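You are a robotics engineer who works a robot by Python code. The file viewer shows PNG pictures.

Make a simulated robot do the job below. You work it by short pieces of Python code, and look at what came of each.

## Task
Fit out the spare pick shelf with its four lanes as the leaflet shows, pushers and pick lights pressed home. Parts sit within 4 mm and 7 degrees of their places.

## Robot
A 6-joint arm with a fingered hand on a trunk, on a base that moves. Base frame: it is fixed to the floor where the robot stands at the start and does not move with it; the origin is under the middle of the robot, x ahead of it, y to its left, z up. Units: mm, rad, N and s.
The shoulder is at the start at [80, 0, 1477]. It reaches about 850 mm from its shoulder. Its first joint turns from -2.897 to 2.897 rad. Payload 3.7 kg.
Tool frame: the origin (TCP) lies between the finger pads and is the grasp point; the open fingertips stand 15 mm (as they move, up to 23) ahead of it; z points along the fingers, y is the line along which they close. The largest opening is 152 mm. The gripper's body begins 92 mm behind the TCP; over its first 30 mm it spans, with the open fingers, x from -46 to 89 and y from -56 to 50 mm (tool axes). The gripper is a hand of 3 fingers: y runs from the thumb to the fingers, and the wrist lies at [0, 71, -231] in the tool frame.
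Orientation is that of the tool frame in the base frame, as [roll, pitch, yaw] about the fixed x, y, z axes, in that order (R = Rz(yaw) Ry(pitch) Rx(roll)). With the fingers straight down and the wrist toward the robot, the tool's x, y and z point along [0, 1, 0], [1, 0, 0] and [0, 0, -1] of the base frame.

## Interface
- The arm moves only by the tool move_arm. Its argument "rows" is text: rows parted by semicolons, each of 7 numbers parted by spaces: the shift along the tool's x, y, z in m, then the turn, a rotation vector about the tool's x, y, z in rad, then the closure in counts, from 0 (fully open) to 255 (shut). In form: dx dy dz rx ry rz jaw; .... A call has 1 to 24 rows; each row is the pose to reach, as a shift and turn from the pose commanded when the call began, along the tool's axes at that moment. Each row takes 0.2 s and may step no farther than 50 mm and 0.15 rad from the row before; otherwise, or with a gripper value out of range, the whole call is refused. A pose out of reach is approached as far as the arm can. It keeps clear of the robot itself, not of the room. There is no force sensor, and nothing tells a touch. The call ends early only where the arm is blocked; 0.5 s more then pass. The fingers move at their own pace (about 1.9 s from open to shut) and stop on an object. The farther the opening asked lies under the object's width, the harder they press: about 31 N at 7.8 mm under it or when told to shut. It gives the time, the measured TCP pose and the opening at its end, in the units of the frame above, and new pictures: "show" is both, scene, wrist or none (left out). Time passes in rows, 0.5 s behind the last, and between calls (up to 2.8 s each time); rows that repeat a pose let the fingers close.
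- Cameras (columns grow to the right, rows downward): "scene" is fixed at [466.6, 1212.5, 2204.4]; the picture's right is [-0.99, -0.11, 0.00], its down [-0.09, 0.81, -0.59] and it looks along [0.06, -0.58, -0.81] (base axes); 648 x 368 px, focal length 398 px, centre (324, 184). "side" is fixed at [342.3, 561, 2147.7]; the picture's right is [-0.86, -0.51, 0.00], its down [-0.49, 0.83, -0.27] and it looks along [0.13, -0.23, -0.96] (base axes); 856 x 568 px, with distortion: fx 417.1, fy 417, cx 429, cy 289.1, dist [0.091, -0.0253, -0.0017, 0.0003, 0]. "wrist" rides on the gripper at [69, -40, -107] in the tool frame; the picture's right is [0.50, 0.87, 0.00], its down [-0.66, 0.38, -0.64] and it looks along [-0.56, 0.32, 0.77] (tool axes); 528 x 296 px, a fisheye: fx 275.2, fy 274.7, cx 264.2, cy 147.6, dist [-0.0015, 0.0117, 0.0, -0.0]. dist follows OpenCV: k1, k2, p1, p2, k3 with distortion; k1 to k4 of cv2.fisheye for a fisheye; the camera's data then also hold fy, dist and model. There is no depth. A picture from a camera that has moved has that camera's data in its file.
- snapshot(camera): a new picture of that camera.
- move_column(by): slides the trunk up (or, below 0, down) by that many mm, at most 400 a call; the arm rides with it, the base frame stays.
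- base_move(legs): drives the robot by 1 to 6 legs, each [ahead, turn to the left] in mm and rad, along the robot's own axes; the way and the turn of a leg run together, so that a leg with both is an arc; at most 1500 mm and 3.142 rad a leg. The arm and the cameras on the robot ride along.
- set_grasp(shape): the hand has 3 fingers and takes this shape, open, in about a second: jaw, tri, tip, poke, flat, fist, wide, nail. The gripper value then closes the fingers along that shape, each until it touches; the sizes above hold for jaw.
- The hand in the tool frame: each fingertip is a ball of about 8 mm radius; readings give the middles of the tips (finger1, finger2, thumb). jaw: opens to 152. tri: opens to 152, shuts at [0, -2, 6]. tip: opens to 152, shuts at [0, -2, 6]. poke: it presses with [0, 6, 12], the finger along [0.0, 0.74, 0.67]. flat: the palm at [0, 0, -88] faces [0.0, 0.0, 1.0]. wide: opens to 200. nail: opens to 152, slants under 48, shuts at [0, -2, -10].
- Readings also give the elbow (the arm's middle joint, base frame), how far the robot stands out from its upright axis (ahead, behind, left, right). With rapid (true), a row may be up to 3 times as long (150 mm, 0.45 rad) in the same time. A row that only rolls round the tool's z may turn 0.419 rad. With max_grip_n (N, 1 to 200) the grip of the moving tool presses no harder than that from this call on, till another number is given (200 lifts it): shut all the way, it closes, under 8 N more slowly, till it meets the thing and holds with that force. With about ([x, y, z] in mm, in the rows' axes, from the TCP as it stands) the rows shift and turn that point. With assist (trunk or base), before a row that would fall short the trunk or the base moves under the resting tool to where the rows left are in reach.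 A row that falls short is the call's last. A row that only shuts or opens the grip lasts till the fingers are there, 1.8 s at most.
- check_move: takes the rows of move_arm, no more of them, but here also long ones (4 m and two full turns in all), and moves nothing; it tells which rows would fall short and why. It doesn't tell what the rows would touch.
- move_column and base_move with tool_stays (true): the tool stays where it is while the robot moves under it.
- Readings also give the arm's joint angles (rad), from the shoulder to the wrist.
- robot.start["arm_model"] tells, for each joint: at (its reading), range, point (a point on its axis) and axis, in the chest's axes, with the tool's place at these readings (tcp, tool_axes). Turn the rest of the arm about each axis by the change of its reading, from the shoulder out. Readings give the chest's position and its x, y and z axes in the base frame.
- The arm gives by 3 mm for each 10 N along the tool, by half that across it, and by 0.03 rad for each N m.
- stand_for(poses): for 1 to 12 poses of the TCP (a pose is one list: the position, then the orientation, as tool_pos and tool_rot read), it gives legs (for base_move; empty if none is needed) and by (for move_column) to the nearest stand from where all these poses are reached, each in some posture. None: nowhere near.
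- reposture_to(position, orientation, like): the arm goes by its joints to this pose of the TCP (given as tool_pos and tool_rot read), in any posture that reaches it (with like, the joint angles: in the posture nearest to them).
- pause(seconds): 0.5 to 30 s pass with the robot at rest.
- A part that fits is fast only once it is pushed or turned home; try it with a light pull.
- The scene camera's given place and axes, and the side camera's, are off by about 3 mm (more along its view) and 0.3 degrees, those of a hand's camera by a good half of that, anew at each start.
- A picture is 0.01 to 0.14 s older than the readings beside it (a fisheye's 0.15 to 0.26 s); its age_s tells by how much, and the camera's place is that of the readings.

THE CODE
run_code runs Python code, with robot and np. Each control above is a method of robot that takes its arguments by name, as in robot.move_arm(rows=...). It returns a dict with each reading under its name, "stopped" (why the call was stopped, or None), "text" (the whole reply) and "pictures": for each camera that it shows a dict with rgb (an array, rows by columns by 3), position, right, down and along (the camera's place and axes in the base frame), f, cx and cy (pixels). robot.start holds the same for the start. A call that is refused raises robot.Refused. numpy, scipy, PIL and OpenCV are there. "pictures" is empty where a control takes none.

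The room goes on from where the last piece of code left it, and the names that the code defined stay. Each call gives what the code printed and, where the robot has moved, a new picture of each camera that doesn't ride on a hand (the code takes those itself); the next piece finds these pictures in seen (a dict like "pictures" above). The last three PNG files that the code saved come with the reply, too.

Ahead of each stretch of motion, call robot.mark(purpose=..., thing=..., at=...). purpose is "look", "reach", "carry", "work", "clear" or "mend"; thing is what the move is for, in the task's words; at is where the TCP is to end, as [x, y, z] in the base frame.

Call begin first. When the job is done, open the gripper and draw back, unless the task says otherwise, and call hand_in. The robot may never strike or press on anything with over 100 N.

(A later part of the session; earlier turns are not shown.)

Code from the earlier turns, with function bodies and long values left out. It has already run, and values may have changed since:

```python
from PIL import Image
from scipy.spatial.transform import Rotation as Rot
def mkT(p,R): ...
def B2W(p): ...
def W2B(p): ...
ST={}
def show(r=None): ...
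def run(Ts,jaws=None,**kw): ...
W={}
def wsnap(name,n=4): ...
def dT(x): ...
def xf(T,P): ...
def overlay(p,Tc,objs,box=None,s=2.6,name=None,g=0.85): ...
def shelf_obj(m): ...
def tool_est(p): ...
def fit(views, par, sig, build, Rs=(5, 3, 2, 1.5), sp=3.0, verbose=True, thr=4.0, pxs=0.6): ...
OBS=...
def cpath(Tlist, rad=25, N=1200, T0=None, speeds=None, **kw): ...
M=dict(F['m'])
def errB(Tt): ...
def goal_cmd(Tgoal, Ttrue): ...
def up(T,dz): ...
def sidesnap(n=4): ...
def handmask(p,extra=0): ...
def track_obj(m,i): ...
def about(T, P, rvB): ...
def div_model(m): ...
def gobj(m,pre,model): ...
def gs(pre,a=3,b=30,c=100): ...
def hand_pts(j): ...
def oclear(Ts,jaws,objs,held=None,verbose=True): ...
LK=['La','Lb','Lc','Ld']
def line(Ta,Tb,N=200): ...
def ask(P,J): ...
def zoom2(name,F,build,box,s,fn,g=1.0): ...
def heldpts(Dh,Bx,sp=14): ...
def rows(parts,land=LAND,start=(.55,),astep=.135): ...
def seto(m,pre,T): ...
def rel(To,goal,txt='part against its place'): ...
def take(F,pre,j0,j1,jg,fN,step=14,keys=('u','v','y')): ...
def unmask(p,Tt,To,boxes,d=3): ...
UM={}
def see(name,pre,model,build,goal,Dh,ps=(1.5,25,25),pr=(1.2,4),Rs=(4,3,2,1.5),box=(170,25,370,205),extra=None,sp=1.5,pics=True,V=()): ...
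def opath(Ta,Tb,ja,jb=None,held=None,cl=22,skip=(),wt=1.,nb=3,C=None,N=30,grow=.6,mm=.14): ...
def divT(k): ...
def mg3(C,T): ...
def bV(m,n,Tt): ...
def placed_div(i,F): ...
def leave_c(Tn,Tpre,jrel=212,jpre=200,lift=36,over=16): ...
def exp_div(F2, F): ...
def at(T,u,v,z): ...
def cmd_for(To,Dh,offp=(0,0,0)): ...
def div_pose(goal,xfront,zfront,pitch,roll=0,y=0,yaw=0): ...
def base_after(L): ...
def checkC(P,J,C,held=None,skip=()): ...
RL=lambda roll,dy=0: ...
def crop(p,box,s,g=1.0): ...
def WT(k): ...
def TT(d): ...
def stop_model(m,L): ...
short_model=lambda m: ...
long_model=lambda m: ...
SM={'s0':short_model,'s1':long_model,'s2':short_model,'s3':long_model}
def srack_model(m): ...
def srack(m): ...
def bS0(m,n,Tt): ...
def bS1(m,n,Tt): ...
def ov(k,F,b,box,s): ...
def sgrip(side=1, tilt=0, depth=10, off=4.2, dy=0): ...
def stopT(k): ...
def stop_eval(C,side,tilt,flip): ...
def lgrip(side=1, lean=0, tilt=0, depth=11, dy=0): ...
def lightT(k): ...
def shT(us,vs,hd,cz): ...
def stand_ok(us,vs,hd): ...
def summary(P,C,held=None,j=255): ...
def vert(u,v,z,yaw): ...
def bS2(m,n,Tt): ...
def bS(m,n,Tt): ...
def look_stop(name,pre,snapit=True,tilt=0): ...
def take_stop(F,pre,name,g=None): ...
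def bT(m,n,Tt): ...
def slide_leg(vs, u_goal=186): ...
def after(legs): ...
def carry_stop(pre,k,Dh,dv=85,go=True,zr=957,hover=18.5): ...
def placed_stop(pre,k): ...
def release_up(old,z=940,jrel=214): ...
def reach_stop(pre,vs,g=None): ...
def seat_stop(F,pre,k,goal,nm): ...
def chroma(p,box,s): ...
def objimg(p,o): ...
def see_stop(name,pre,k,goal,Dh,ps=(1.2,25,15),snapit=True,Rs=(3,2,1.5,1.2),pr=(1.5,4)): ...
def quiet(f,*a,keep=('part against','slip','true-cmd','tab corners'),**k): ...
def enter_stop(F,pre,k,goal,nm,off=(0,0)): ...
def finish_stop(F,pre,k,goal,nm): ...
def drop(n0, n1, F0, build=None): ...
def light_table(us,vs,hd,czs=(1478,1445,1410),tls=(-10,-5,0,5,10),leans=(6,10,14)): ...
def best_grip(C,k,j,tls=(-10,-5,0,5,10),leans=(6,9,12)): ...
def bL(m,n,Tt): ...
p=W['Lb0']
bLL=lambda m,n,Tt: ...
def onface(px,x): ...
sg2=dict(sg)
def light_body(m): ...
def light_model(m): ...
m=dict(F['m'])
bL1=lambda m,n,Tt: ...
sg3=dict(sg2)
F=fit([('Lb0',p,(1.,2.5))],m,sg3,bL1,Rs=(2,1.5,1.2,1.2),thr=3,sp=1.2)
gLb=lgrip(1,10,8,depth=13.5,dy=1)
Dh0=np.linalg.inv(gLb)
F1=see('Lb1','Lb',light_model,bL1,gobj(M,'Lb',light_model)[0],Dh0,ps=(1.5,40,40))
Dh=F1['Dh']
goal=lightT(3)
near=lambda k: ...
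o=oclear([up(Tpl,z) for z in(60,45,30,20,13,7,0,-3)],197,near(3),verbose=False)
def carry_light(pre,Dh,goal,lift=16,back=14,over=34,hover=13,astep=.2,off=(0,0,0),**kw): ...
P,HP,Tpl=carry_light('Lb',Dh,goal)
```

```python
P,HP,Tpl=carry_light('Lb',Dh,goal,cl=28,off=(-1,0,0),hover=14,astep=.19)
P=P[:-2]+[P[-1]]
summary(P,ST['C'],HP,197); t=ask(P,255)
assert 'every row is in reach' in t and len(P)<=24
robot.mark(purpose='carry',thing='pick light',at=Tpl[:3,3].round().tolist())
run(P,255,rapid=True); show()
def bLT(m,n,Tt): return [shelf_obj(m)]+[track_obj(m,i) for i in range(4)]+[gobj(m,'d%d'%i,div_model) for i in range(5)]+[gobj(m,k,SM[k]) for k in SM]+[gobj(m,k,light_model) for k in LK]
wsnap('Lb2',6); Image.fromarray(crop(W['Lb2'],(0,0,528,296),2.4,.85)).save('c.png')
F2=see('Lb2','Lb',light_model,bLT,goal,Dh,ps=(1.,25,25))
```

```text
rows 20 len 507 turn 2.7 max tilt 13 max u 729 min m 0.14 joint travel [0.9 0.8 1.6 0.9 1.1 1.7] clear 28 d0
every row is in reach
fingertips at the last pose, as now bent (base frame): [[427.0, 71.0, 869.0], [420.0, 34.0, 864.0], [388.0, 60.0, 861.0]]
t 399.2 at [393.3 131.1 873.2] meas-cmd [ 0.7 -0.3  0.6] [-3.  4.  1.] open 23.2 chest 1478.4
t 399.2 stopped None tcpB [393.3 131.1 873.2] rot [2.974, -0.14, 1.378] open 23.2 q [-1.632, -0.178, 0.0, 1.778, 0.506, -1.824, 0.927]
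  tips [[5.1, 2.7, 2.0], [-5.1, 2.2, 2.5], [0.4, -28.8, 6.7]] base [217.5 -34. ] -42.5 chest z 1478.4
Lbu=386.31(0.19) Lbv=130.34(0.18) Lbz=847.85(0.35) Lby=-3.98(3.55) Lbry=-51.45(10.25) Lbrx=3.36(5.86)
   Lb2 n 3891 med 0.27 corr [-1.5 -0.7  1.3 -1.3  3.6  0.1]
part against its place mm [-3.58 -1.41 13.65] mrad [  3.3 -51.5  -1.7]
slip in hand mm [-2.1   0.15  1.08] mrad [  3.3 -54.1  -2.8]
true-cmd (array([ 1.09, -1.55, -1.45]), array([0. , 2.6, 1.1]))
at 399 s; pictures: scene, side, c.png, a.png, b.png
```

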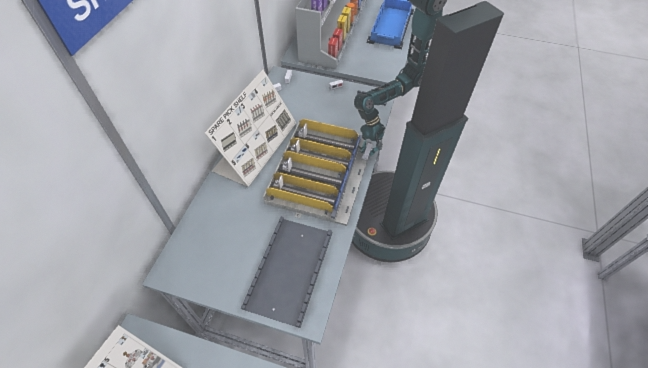

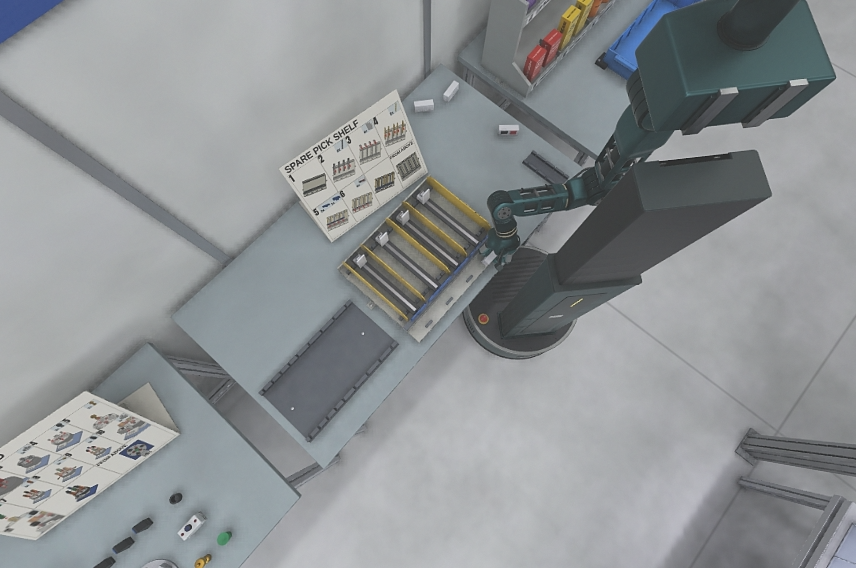

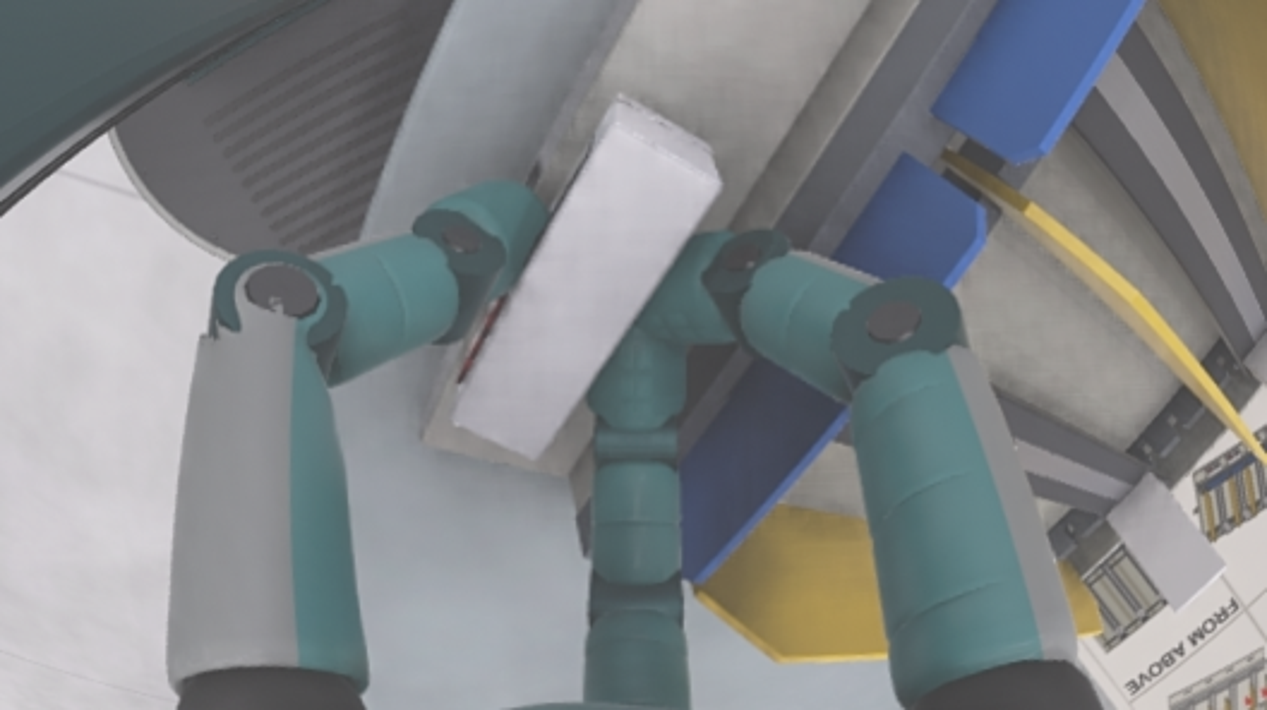

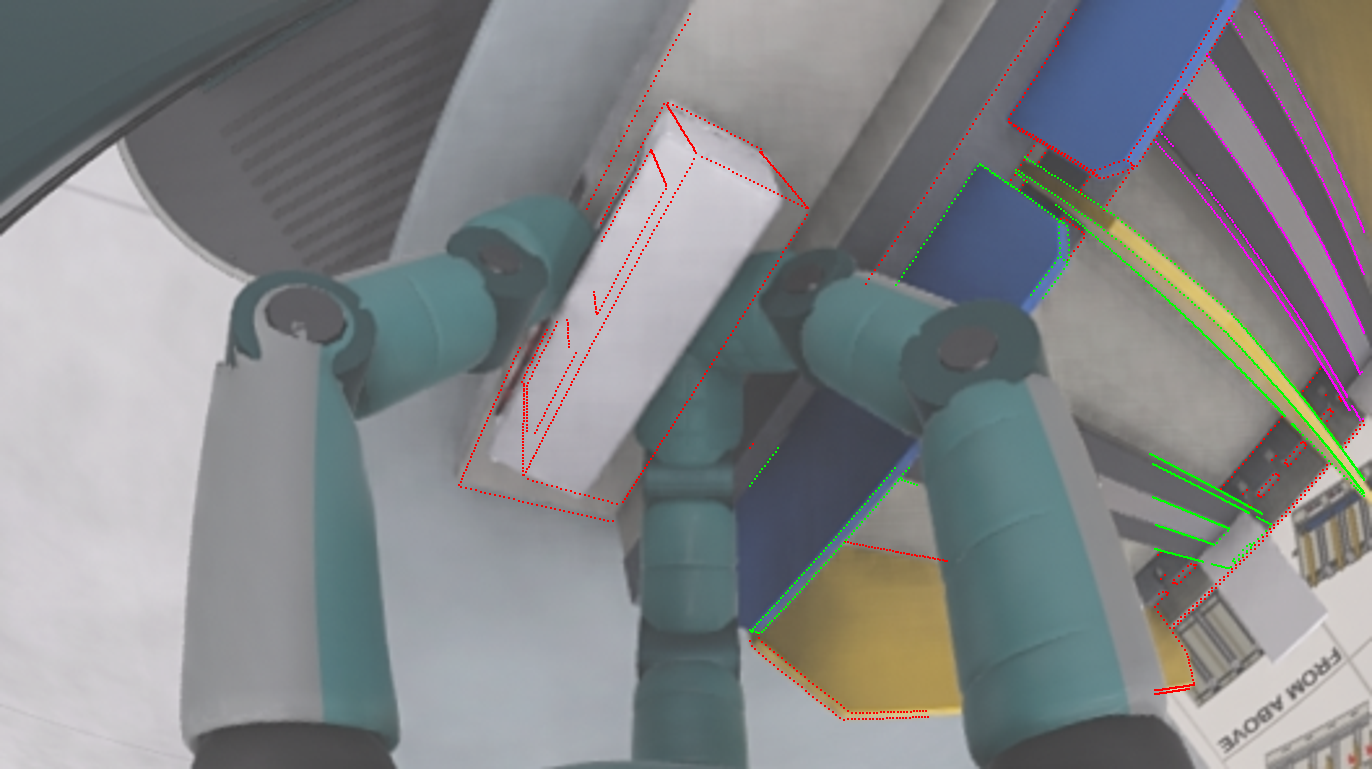

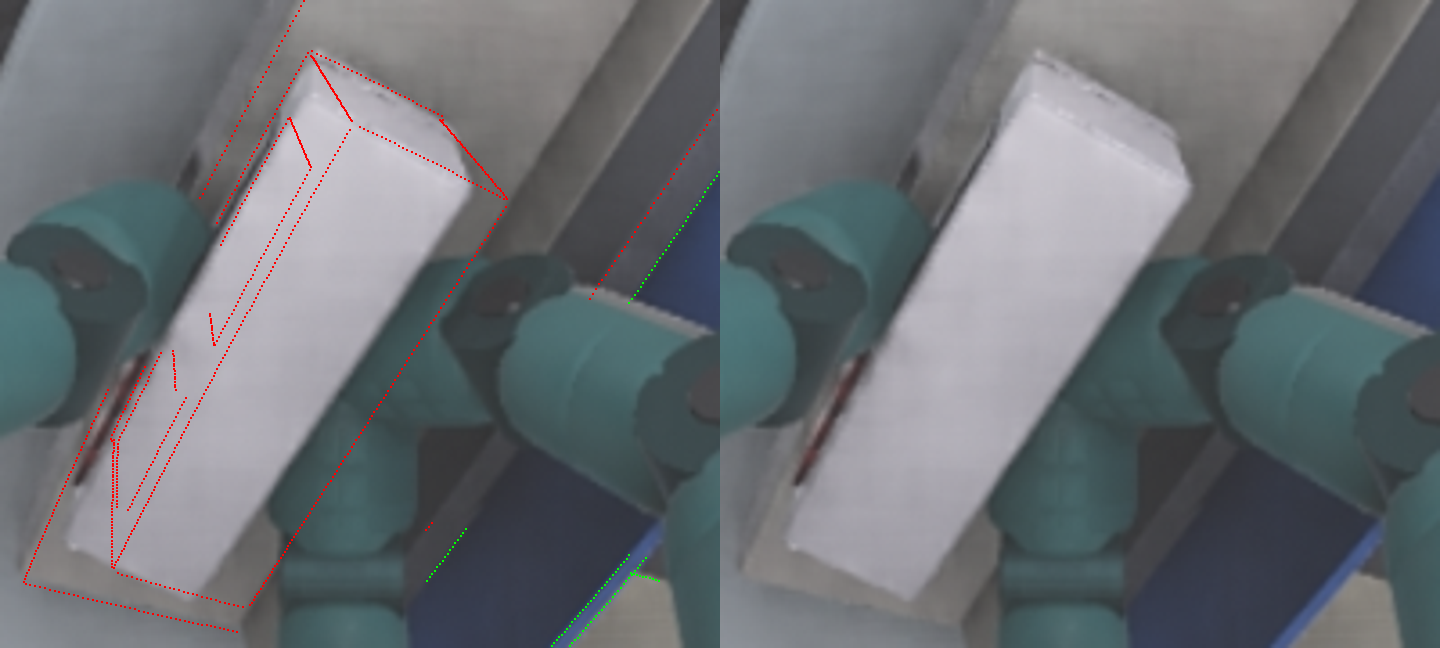

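```python
def fit_held(name,pre,Dh,starts,build=bLT,ps=(2,40,40),model=light_model):
    p=W[name]; p['mask']=handmask(p); m=dict(M); seto(m,pre,tool_est(p)@Dh)
    F0=fit([(name,p,(1.2,4))],m,{'yaw':.01},lambda m,n,Tt:[o for o in build(m,n,Tt) if not np.allclose(o[0],gobj(m,pre,model)[0])],Rs=(5,3,2),thr=3,verbose=False); out=[]
    for D in starts:
        m=dict(M); seto(m,pre,F0['Tt'][name]@D); p['mask']=unmask(p,F0['Tt'][name],F0['Tt'][name]@D,UM[model](m))
        F=fit([(name,p,(1.2,4),F0['corr'][name])],m,gs(pre,*ps),build,Rs=(4,3,2,1.5),thr=2.5,sp=1.5); F['To']=gobj(F['m'],pre,model)[0]; F['Tn']=F['Tt'][name]; F['Dh']=np.linalg.inv(F['Tn'])@F['To']; out.append(F)
    return out
def rollD(D,deg,dx=0,dz=0): return D@mkT([dx,0,18+dz],np.eye(3))@dT([0,0,0,0,-np.radians(deg)*1000,0])@mkT([0,0,-18],np.eye(3))
Fs=fit_held('Lb2','Lb',Dh,[rollD(Dh,d,-5) for d in(10,14,18,22)])
for F in Fs: rel(F['To'],goal)
ims=[overlay(W['Lb2'],F['Tc']['Lb2'],[gobj(F['m'],'Lb',light_model)],box=(180,30,310,200),s=4.2) for F in Fs]
Image.fromarray(np.vstack([np.hstack(ims[:2]),np.hstack(ims[2:])])).save('a.png')
S=sidesnap(6); Image.fromarray(crop(S,(450,215,540,295),12)).save('b.png')
```

```text
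Lbu=388.21(0.16) Lbv=129.99(0.16) Lbz=848.32(0.28) Lby=-18.51(2.39) Lbry=-305.55(4.64) Lbrx=-8.57(6.02)
   Lb2 n 4108 med 0.28 corr [-1.5 -0.8  1.3 -1.2  3.8  0.2]
Lbu=388.10(0.16) Lbv=129.99(0.16) Lbz=848.15(0.30) Lby=-36.42(2.49) Lbry=-313.70(4.27) Lbrx=-4.92(5.53)
   Lb2 n 4262 med 0.28 corr [-1.5 -0.8  1.3 -1.2  3.8  0.1]
Lbu=387.92(0.16) Lbv=129.96(0.17) Lbz=848.08(0.30) Lby=-52.58(2.16) Lbry=-314.29(4.07) Lbrx=-2.32(5.80)
   Lb2 n 4290 med 0.28 corr [-1.5 -0.7  1.3 -1.2  3.8  0.1]
Lbu=389.78(0.20) Lbv=130.00(0.16) Lbz=848.85(0.33) Lby=-35.68(2.34) Lbry=-379.70(6.38) Lbrx=-2.47(6.02)
   Lb2 n 4107 med 0.28 corr [-1.5 -0.7  1.3 -1.2  3.8  0.1]
part against its place mm [-1.67 -1.76 14.12] mrad [ -11.  -305.5  -17.5]
part against its place mm [-1.78 -1.76 13.95] mrad [ -10.3 -313.6  -34.7]
part against its place mm [-1.96 -1.78 13.88] mrad [ -10.2 -314.2  -50.3]
part against its place mm [-0.1  -1.73 14.65] mrad [  -8.8 -379.6  -33.6]
at 399 s; pictures: a.png, b.png
```

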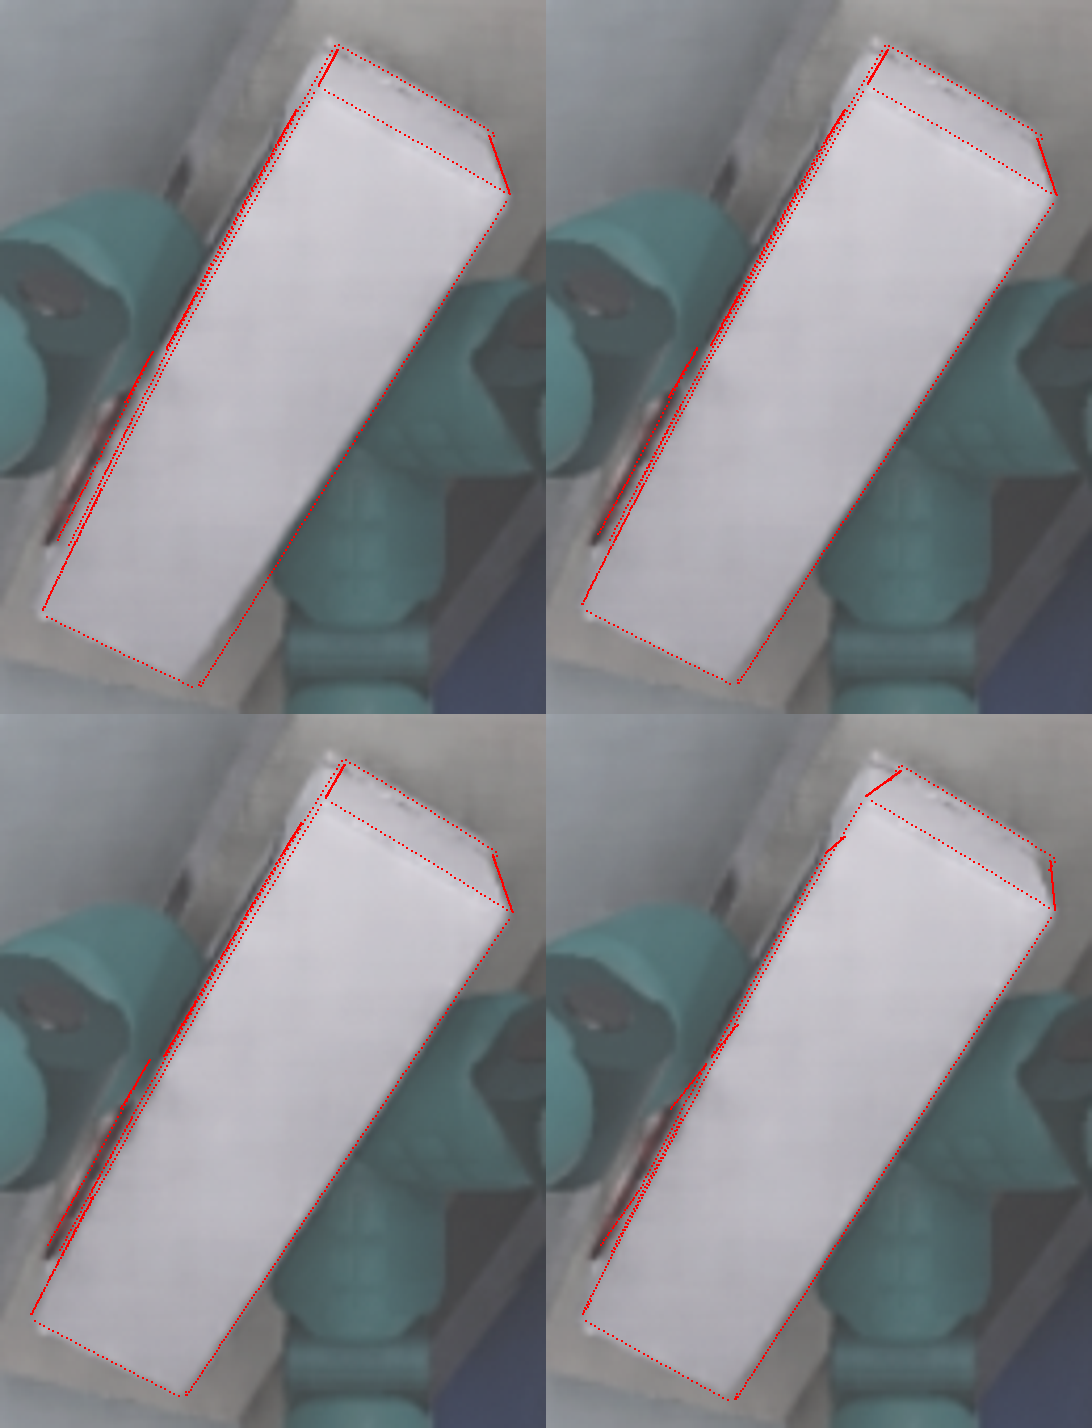

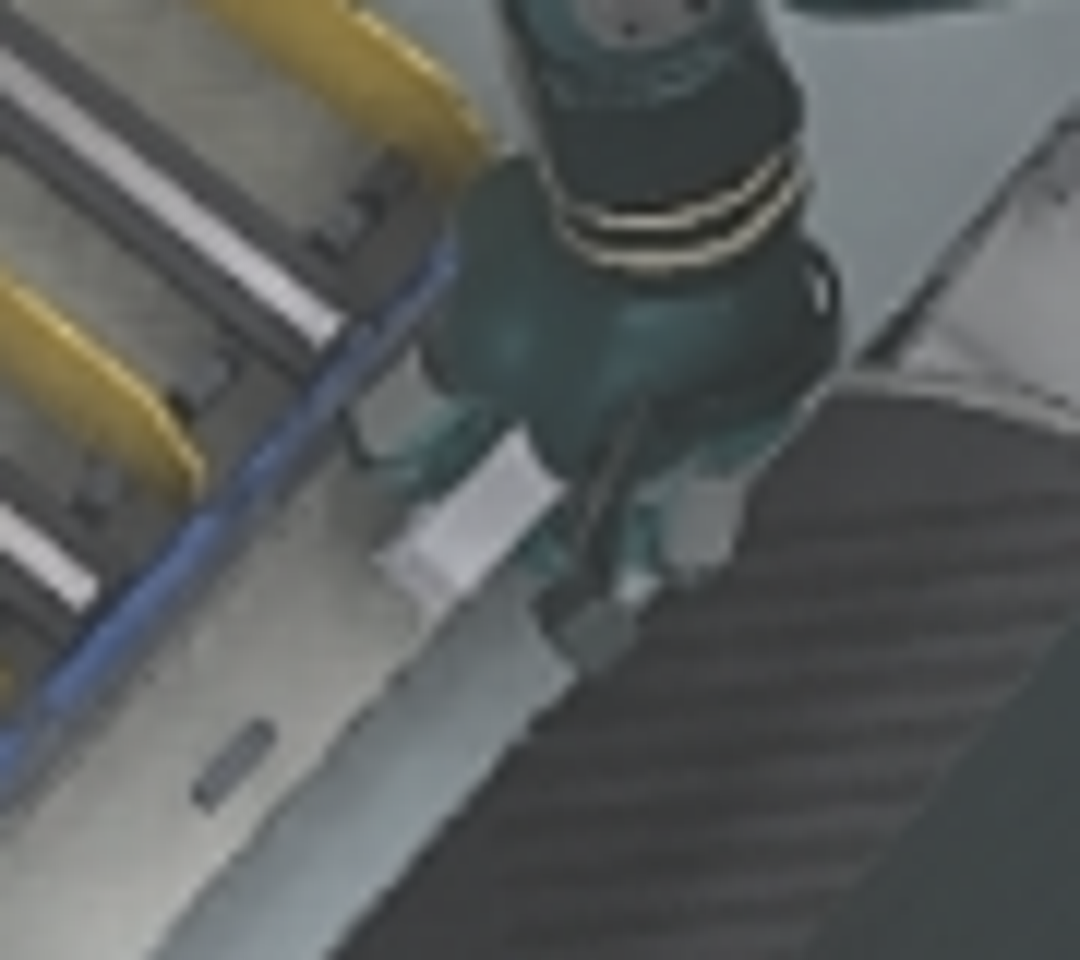

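```python
F2=Fs[1]; Dh2=F2['Dh']
print('now',xf(np.linalg.inv(Dh2),np.array(ST['r']['fingertips'])).round(1))
print('first',xf(np.linalg.inv(F1['Dh']),np.array(W['Lb1']['r']['fingertips'])).round(1))
for k,v in W.items():
    r=v.get('r')
    if r is not None and (k.startswith('p') or k.startswith('P') or k.startswith('s')): print(k,r['opening'],r['fingertips'])
print(list(W.keys()))
```

```text
now [[ 14.8   5.4  18.6]
 [ 14.1  -4.6  16.6]
 [-17.1   1.2  17.9]]
first [[ 17.8  19.2  21.8]
 [ 17.7 -18.4  17.2]
 [-19.    1.2  12.8]]
P0 57.3 [[32.4, 18.2, 6.6], [-32.3, 19.7, 6.0], [-0.1, -37.0, 7.2]]
PB1 44.3 [[26.9, 14.9, 5.8], [-26.6, 14.6, 6.1], [0.2, -31.3, 7.3]]
PB2 33.3 [[21.6, 12.8, 6.2], [-22.9, 12.6, 6.3], [0.0, -25.5, 7.0]]
PB3 6.5 [[7.2, 4.3, 5.8], [-8.3, 5.4, 4.0], [0.5, -13.2, 6.4]]
PB4 6.2 [[5.9, 2.9, 5.6], [-6.2, 4.6, 3.9], [0.5, -11.2, 5.8]]
PB5 6.2 [[5.9, 2.9, 5.6], [-6.2, 4.6, 3.9], [0.5, -11.2, 5.8]]
PB6 7.6 [[5.9, 2.9, 5.6], [-6.2, 4.6, 3.9], [0.0, -13.1, 4.8]]
PB7 7.7 [[5.9, 2.9, 5.6], [-6.2, 4.6, 3.9], [0.0, -13.1, 4.8]]
PB8 7.5 [[5.9, 2.9, 5.6], [-6.2, 4.6, 3.9], [0.0, -13.1, 4.8]]
PB9 7.9 [[5.9, 2.7, 4.5], [-5.8, 4.5, 3.5], [1.0, -12.2, 5.6]]
PC1 41.6 [[26.0, 14.7, 5.6], [-25.2, 15.2, 5.4], [0.1, -29.0, 5.6]]
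PC2 7.6 [[11.0, 6.3, 5.1], [-9.1, 4.8, 6.3], [0.3, -12.4, 5.9]]
PC3 8.1 [[6.3, 4.1, 3.8], [-6.0, 4.1, 4.2], [0.3, -12.4, 5.9]]
PC4 7.7 [[6.3, 4.1, 3.8], [-6.0, 4.1, 4.2], [0.3, -12.4, 5.9]]
PC5 8.0 [[5.9, 3.5, 3.8], [-5.5, 2.5, 4.3], [0.3, -12.4, 5.9]]
PD0 41.5 [[26.1, 14.8, 6.6], [-24.6, 14.5, 6.0], [0.0, -29.3, 6.7]]
PD1 36.3 [[23.3, 12.5, 6.8], [-22.8, 13.0, 5.0], [0.5, -25.8, 6.2]]
PD2 1.9 [[7.5, 3.8, 5.5], [-6.8, 3.5, 6.2], [0.1, -13.0, 7.0]]
PD3 2.8 [[5.1, 4.9, 5.7], [-5.6, 2.9, 5.0], [0.1, -13.0, 7.0]]
PD4 2.7 [[5.1, 4.9, 5.7], [-6.4, 3.9, 5.4], [0.0, -11.0, 7.0]]
PD5 4.3 [[6.3, 2.6, 5.7], [-5.9, 2.9, 5.8], [0.3, -11.8, 5.8]]
PA1 43.4 [[25.3, 15.8, 6.2], [-25.8, 14.9, 6.0], [-0.5, -30.1, 5.8]]
PA1b 43.4 [[25.3, 15.8, 6.2], [-25.8, 14.9, 6.0], [-0.5, -30.1, 5.8]]
PA2 4.8 [[8.7, 5.4, 6.3], [-6.9, 4.6, 7.4], [0.2, -13.5, 7.1]]
PA3 4.8 [[6.7, 3.0, 4.9], [-5.4, 3.2, 5.2], [0.2, -11.1, 6.4]]
PA4 4.8 [[6.7, 3.0, 4.9], [-5.4, 3.2, 5.2], [0.2, -11.1, 6.4]]
PA5 4.7 [[6.0, 3.2, 5.6], [-5.4, 3.2, 5.2], [0.2, -11.1, 6.4]]
PA6 30.5 [[19.1, 12.2, 5.9], [-20.7, 11.1, 5.8], [-0.1, -23.3, 6.5]]
s1done 24.9 [[18.4, 10.2, 6.1], [-18.2, 10.4, 5.8], [-0.6, -19.8, 5.7]]
['via', 'leaf1', 'leaf2', 'S1', 'S2', 'S2b', 'S2c', 'G1', 'G1b', 'G1c', 'H1', 'H1b', 'H1c', 'H1d', 'H1e', 'G2', 'H2', 'H2b', 'G3', 'H3', 'H3b', 'G4', 'G4b', 'G4c', 'D1', 'R1', 'R2', 'R3', 'R4', 'R5', 'R6', 'R7', 'R8', 'R9', 'R10', 'H4', 'H4b', 'P0', 'PB1', 'PB2', 'PB3', 'PB4', 'PB5', 'PB6', 'PB7', 'PB8', 'PB9', 'PC1', 'PC2', 'PC3', 'PC4', 'PC5', 'PD0', 'PD1', 'PD2', 'PD3', 'PD4', 'PD5', 'PA1', 'PA1b', 'PA2', 'PA3', 'PA4', 'PA5', 'PA6', 'V4a', 'V4b', 'V4c', 'V4d', 'V4e', 'V3a', 'V3b', 'V3c', 'V3e', 'V3f', 'V3g', 'V2a', 'V2b', 'V2c', 'V2d', 'V2e', 'V1a', 'V1b', 'V1c', 'V1d', 'V1e', 'V0a', 'V0b', 'V0c', 'V0d', 'V0e', 'T0',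 'T2a', 'T2b', 'T2c', 'T2d', 'T2e', 'T2f', 'T2g', 'T3a', 'T3b', 'T3c', 'T3d', 'T3e', 'T3f', 'T3g', 'T0a', 'T0b', 'T0c', 'T0d', 'T0e', 'T0f', 'T0g', 'T0h', 'T0i', 'T0j', 'T0k', 'T1a', 'T1b', 'T1c', 'T1d', 'T1e', 'T1f', 's1done', 'Lb0', 'Lb1', 'Lb2']
at 399 s; pictures: none, as the robot has not moved
```

```python
Dp=np.linalg.inv(lgrip(1,0,8,depth=14.3,dy=1)); Dp[1,3]+=.7
def tilted(goal,deg): return goal@dT([0,0,0,0,-np.radians(deg)*1000,0])
print(rel(Dh2,Dp))
for lam in(0,2,3,4,5,6,8):
    T=tilted(goal,lam)@np.linalg.inv(Dp); o=oclear([up(T,z) for z in(10,4,0)],208,near(3),verbose=False)
    print(lam,o.min(1).round(1),'margin',[round(mg3(ST['C'],up(T,z)),2) for z in(10,0)],W2B(T[:3,3]).round(1))
print('now',oclear([F2['Tn']],208,near(3),verbose=False).min(), W2B(F2['Tn'][:3,3]))
```

```text
part against its place mm [-3.71 -0.06  1.91] mrad [ -12.9 -146.7   -9.2]
[[ 0.98921358  0.01015726 -0.14612777 -3.70565155]
 [-0.00826479  0.99987401  0.0135521  -0.061421  ]
 [ 0.14624701 -0.01219821  0.98917289  1.90528276]
 [ 0.          0.          0.          1.        ]]
0 [-0.4 -2.1 -3.8] margin [np.float64(0.05), np.float64(0.09)] [395.5 131.9 857.8]
2 [ 1.8 -0.1 -1.4] margin [np.float64(0.08), np.float64(0.11)] [394.7 131.9 858. ]
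3 [ 2.8  0.9 -0.2] margin [np.float64(0.09), np.float64(0.13)] [394.2 131.9 858.1]
4 [3.9 2.  0.8] margin [np.float64(0.11), np.float64(0.14)] [393.8 131.9 858.2]
5 [5.  3.1 1.9] margin [np.float64(0.12), np.float64(0.15)] [393.4 131.9 858.2]
6 [6.1 4.3 3. ] margin [np.float64(0.14), np.float64(0.17)] [393.  131.9 858.3]
8 [8.3 6.6 5.2] margin [np.float64(0.17), np.float64(0.2)] [392.1 131.9 858.4]
now 9.767881414374418 [393.66556119 129.93976288 871.13255843]
at 399 s; pictures: none, as the robot has not moved
```

```python
T=up(tilted(goal,5)@np.linalg.inv(Dp),12); T[:3,3]+=B2W([-.7,0,0]); Tc_=goal_cmd(T,F2['Tn'])
robot.mark(purpose='mend',thing='pick light',at=Tc_[:3,3].round().tolist())
L_=line(ST['cmd'],Tc_,11); P=[L_[3],L_[7],Tc_,Tc_]; run(P,[208]*4); show()
wsnap('Lb3',6); Image.fromarray(crop(W['Lb3'],(0,0,528,296),2.4,.85)).save('c.png')
Fs=fit_held('Lb3','Lb',Dp,[rollD(Dp,d,dx) for d,dx in((0,0),(4,-1),(8,-1),(-3,0))])
for F in Fs: rel(F['To'],goal)
ims=[overlay(W['Lb3'],F['Tc']['Lb3'],[gobj(F['m'],'Lb',light_model)],box=(185,30,325,205),s=4.) for F in Fs]
Image.fromarray(np.vstack([np.hstack(ims[:2]),np.hstack(ims[2:])])).save('a.png')
```

```text
t 400.2 at [392.8 132.5 871.4] meas-cmd [ 1.2 -1.  -0.3] [0. 4. 4.] open 28.0 chest 1478.4
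t 400.2 stopped None tcpB [392.8 132.5 871.4] rot [3.055, -0.139, 1.393] open 28.0 q [-1.581, -0.134, 0.0, 1.719, 0.553, -1.894, 0.878]
  tips [[7.8, 4.3, 2.6], [-8.0, 4.3, 1.8], [0.2, -32.0, 7.2]] base [217.5 -34. ] -42.5 chest z 1478.4
Lbu=388.83(0.47) Lbv=133.25(0.18) Lbz=847.47(0.32) Lby=-42.15(7.67) Lbry=-112.82(16.98) Lbrx=12.55(5.14)
   Lb3 n 3587 med 0.26 corr [ -0.6   0.    1.3 -10.4   3.    4.8]
Lbu=390.01(0.60) Lbv=133.27(0.18) Lbz=847.77(0.33) Lby=-26.71(8.50) Lbry=-149.13(20.56) Lbrx=10.86(5.17)
   Lb3 n 3579 med 0.26 corr [ -0.6   0.    1.3 -10.5   3.    4.8]
Lbu=391.43(0.52) Lbv=133.28(0.18) Lbz=848.17(0.34) Lby=-14.84(9.59) Lbry=-194.66(17.43) Lbrx=8.96(5.41)
   Lb3 n 3576 med 0.27 corr [ -0.6   0.    1.3 -10.5   3.    4.8]
Lbu=388.20(0.40) Lbv=133.27(0.17) Lbz=847.30(0.32) Lby=-41.28(7.26) Lbry=-85.39(15.72) Lbrx=11.98(5.07)
   Lb3 n 3587 med 0.27 corr [ -0.6   0.    1.3 -10.4   3.    4.8]
part against its place mm [-1.07  1.51 13.26] mrad [  10.3 -113.1  -39.2]
part against its place mm [ 0.12  1.53 13.57] mrad [   9.  -149.3  -23.7]
part against its place mm [ 1.54  1.54 13.97] mrad [   7.7 -194.7  -11.8]
part against its place mm [-1.7   1.53 13.1 ] mrad [ 10.3 -85.6 -38.6]
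at 400 s; pictures: scene, side, c.png, a.png
```

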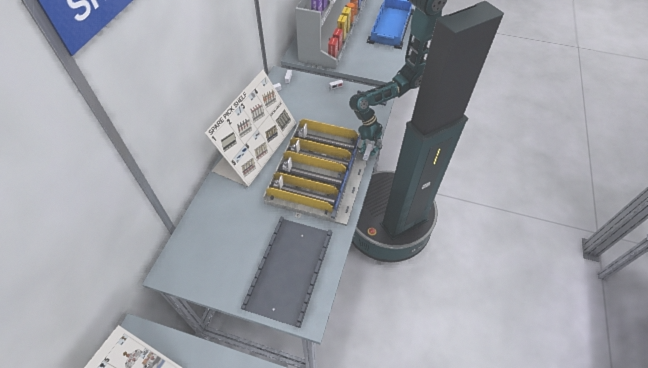

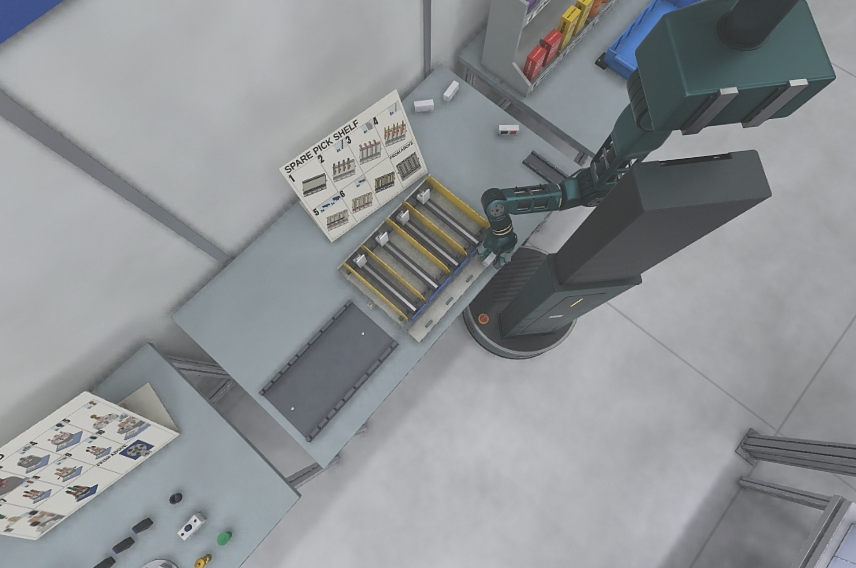

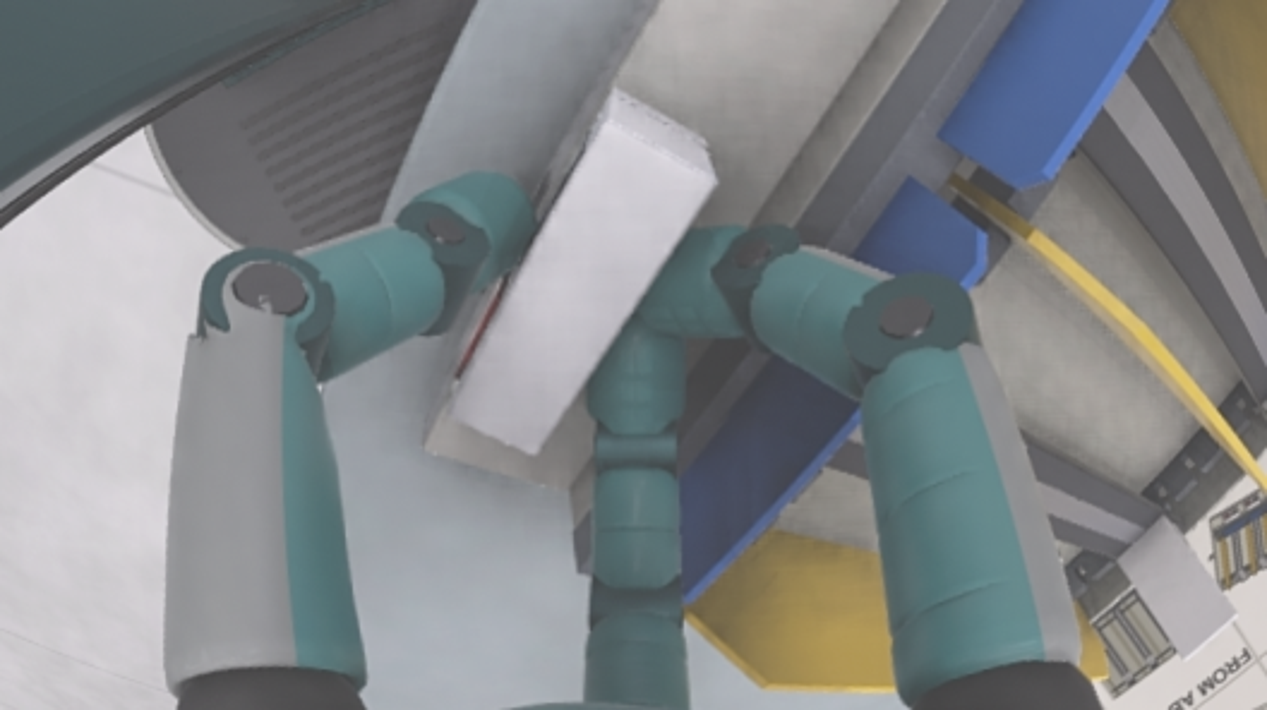

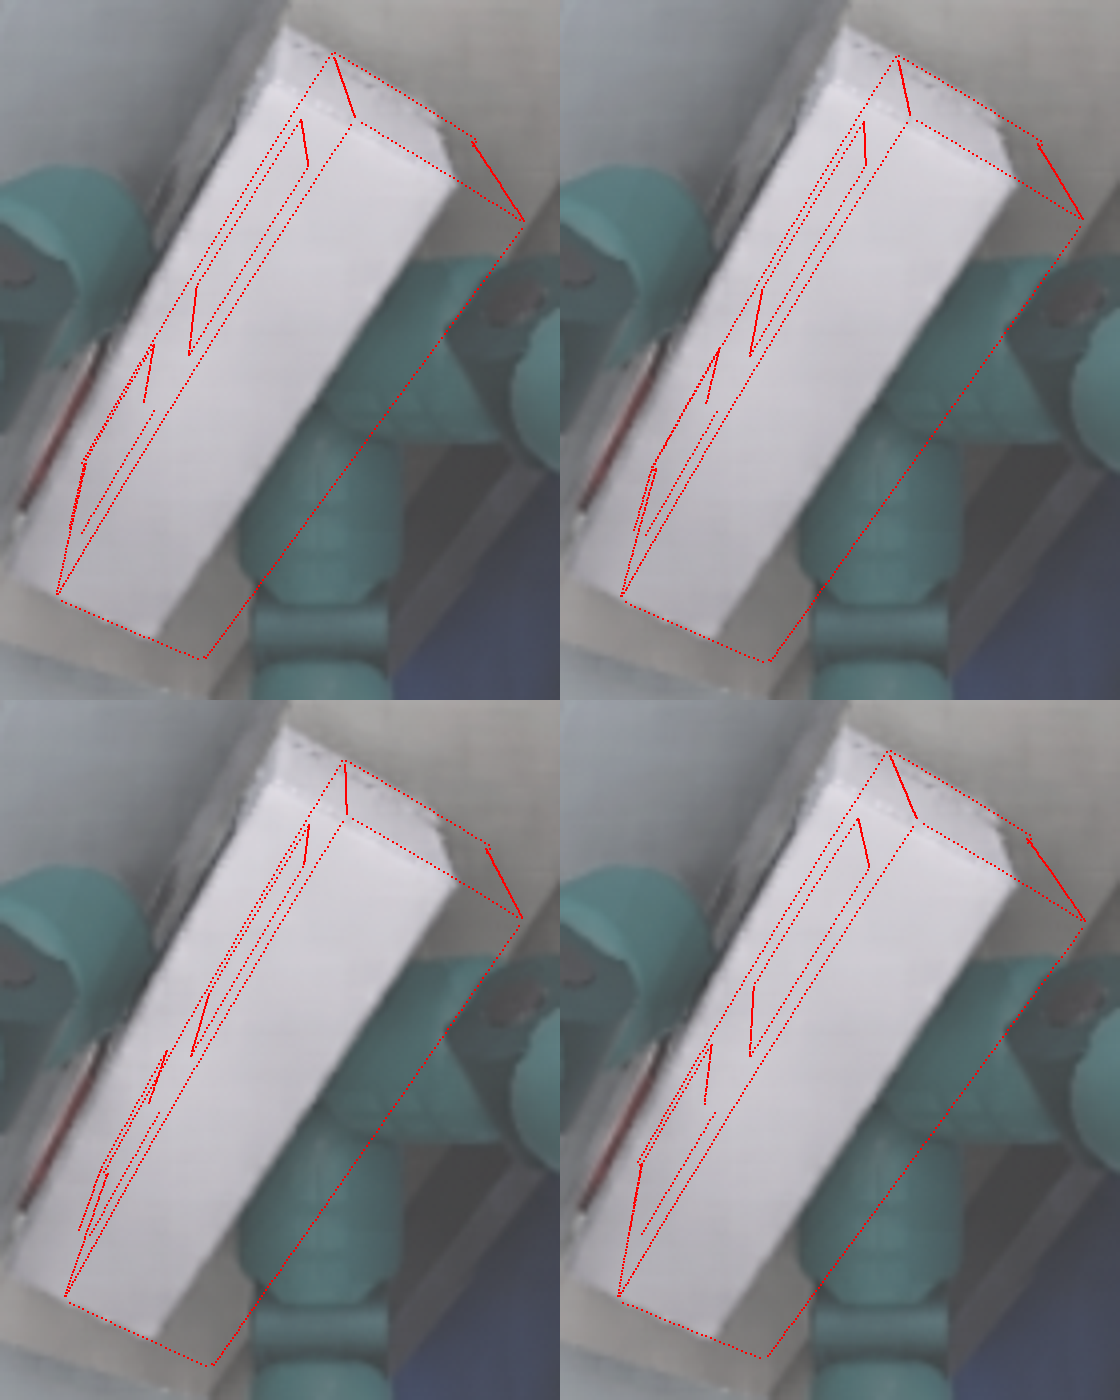

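```python
Fs=fit_held('Lb3','Lb',Dh2,[rollD(Dh2,d,dx,dz) for d,dx,dz in((0,-1,0),(-2,-1,0),(0,-1,-4),(2,-1,-2))])
for F in Fs: rel(F['To'],goal); rel(F['Dh'],Dh2,'   slip')
ims=[overlay(W['Lb3'],F['Tc']['Lb3'],[gobj(F['m'],'Lb',light_model)],box=(175,28,315,203),s=4.) for F in Fs]
Image.fromarray(np.vstack([np.hstack(ims[:2]),np.hstack(ims[2:])])).save('a.png')
print(xf(np.linalg.inv(Fs[0]['Dh']),np.array(ST['r']['fingertips'])).round(1))
```

```text
Lbu=384.80(0.14) Lbv=133.17(0.17) Lbz=846.47(0.31) Lby=-28.70(2.08) Lbry=-231.98(4.04) Lbrx=7.86(6.07)
   Lb3 n 4189 med 0.28 corr [ -0.6   0.    1.3 -10.4   3.    4.8]
Lbu=384.78(0.14) Lbv=133.16(0.17) Lbz=846.46(0.31) Lby=-28.75(2.07) Lbry=-231.24(4.02) Lbrx=7.80(6.08)
   Lb3 n 4179 med 0.27 corr [ -0.6  -0.    1.3 -10.4   3.    4.8]
Lbu=384.85(0.14) Lbv=133.09(0.18) Lbz=846.25(0.31) Lby=-28.73(2.07) Lbry=-231.58(4.02) Lbrx=6.82(6.21)
   Lb3 n 4184 med 0.27 corr [ -0.6   0.    1.3 -10.5   3.    4.8]
Lbu=384.85(0.14) Lbv=133.13(0.17) Lbz=846.36(0.31) Lby=-28.19(2.07) Lbry=-232.48(4.04) Lbrx=7.54(6.13)
   Lb3 n 4193 med 0.28 corr [ -0.6   0.    1.3 -10.5   3.    4.8]
part against its place mm [-5.1   1.42 12.26] mrad [   4.8 -232.1  -25.5]
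   slip mm [-1.48  0.5  -0.62] mrad [ 12.9  10.4 -12.8]
part against its place mm [-5.11  1.41 12.26] mrad [   4.7 -231.3  -25.6]
   slip mm [-1.49  0.5  -0.63] mrad [ 12.8  11.2 -12.8]
part against its place mm [-5.04  1.34 12.05] mrad [   3.7 -231.7  -25.6]
   slip mm [-1.49  0.42 -0.82] mrad [ 11.8  10.9 -12.8]
part against its place mm [-5.05  1.38 12.16] mrad [   4.5 -232.6  -25. ]
   slip mm [-1.46  0.47 -0.72] mrad [ 12.7  10.  -12.3]
[[ 17.5   8.2  18.9]
 [ 17.7  -7.6  17.5]
 [-19.    0.5  18.2]]
at 400 s; pictures: a.png
```

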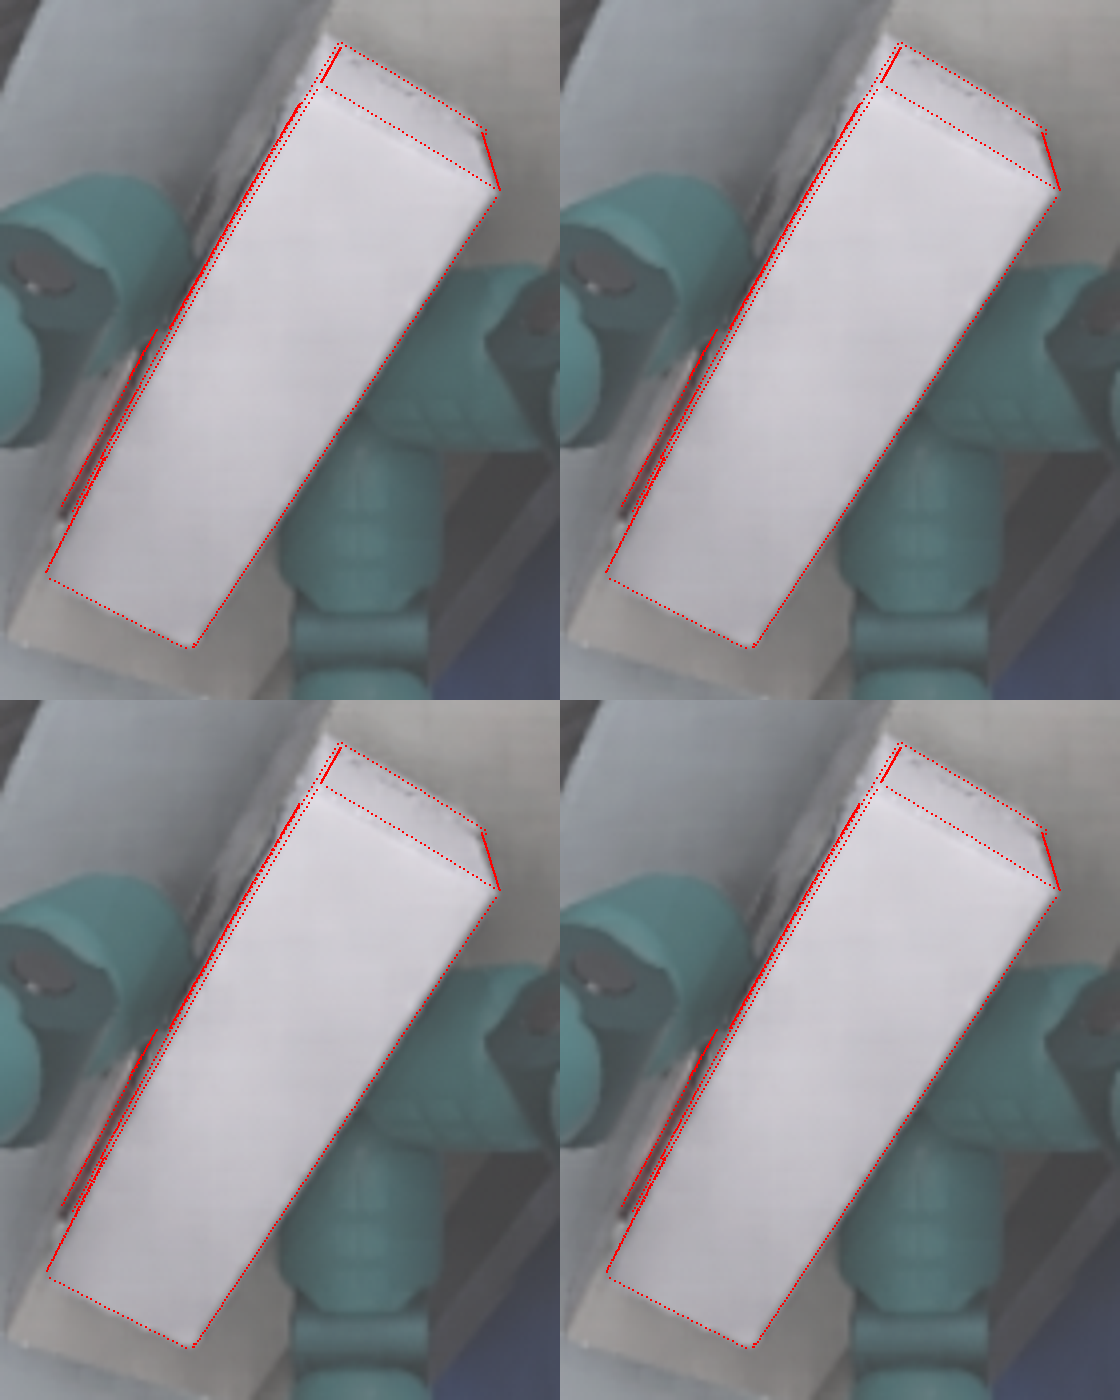

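```python
F3=Fs[0]; Dh3=F3['Dh']
E=shelf_obj(M); Pw=W2B(xf(E[0],E[1][:,:2].reshape(-1,3))); k=(np.abs(Pw[:,2]-834.2)<.5); print(np.unique(Pw[k].round(1),axis=0))
print(W2B(goal[:3,3]))
for dv in(-52.5,):
  g0=goal@dT([1.5,dv,0,0,0,0])
  for ln in(8,10,12,14):
    print(ln,[(tl,[round(float(mg3(ST['C'],up(g0@lgrip(1,ln,tl,13.5,1),z))),2) for z in(0,12)]) for tl in(8,10,12,14)],oclear([g0@lgrip(1,ln,10,13.5,1)],170,near(3),verbose=False).min().round(1))
```

```text
[[374.7  47.5 834.2]
 [375.7 496.1 834.2]
 [386.4 117.2 834.2]
 [386.5 146.3 834.2]
 [386.6 217.2 834.2]
 [386.7 246.3 834.2]
 [386.8 317.2 834.2]
 [386.9 346.3 834.2]
 [387.1 417.2 834.2]
 [387.1 446.3 834.2]
 [393.3 117.2 834.2]
 [393.4 146.3 834.2]
 [393.5 217.2 834.2]
 [393.6 246.3 834.2]
 [393.7 317.2 834.2]
 [393.8 346.3 834.2]
 [394.  417.2 834.2]
 [394.  446.3 834.2]
 [423.3  47.4 834.2]
 [424.3 496.  834.2]]
[389.88875297 131.73912233 834.20101894]
8 [(8, [0.13, 0.09]), (10, [0.14, 0.1]), (12, [0.14, 0.1]), (14, [0.15, 0.11])] 3.1
10 [(8, [0.16, 0.12]), (10, [0.17, 0.13]), (12, [0.18, 0.14]), (14, [0.19, 0.15])] 4.8
12 [(8, [0.2, 0.16]), (10, [0.21, 0.17]), (12, [0.22, 0.18]), (14, [0.23, 0.19])] 6.6
14 [(8, [0.24, 0.2]), (10, [0.25, 0.21]), (12, [0.24, 0.22]), (14, [0.23, 0.22])] 8.0
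at 400 s; pictures: none, as the robot has not moved
```

```python
g0=goal@dT([1.8,-53,0,0,0,0]); gA=lgrip(1,11,8,13.5,1); T=g0@gA
cor=np.array([[x,y,0] for x in(-11,11) for y in(-35,35)],float)
# level the light along its length
r_=Rot.from_matrix(g0[:3,:3].T@(T@Dh3)[:3,:3]).as_euler('ZYX'); print(r_)
T=about(T,xf(T,[0,0,6]),[-r_[2]*1000,0,-r_[0]*1000]); c=W2B(xf(T@Dh3,cor)); T=up(T,834.2+.1-c[:,2].min()); c=W2B(xf(T@Dh3,cor)); print(c.round(1))
Tc_=goal_cmd(T,F3['Tn']); print(W2B(Tc_[:3,3]),W2B(ST['cmd'][:3,3]))
P=cpath([up(Tc_,10),Tc_],rad=4,speeds=[24,7],land=(.5,.15),start=(.5,))
off=F3['Tn'][:3,3]-ST['cmd'][:3,3]
for T_ in P:
    Tt=mkT(T_[:3,3]+off,T_[:3,:3]); c=W2B(xf(Tt@Dh3,cor)); print(W2B(T_[:3,3]).round(1),'low %.1f'%(c[:,2].min()-834.2),'left end %.1f'%c[:,1].max(),'m %.2f'%mg3(ST['C'],T_),oclear([Tt],230,near(3),verbose=False).min().round(1))
print(oclear([T],165,near(3),verbose=False).min().round(1)); ask(P,208)
```

```text
[-0.02231675 -0.32834047  0.0067195 ]
[[380.2  43.9 834.3]
 [380.2 113.9 834.3]
 [401.   43.9 841.4]
 [401.  113.9 841.4]]
[395.16446711  79.58144134 863.76658289] [391.66769254 133.43849021 871.66378821]
[392.3 123.2 872.1] low 9.8 left end 158.0 m 0.11 8.6
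[393.7 102.9 872.9] low 10.0 left end 137.3 m 0.11 11.7
[395.   82.5 873.6] low 10.0 left end 116.7 m 0.11 12.9
[395.2  79.6 867.6] low 3.9 left end 113.8 m 0.13 11.7
[395.2  79.6 864.6] low 0.9 left end 113.8 m 0.14 11.1
[395.2  79.6 863.8] low 0.1 left end 113.8 m 0.14 10.9
5.7
every row is in reach
fingertips at the last pose, as now bent (base frame): [[410.0, 10.0, 862.0], [407.0, -6.0, 861.0], [374.0, 8.0, 850.0]]
at 400 s; pictures: scene, side
```

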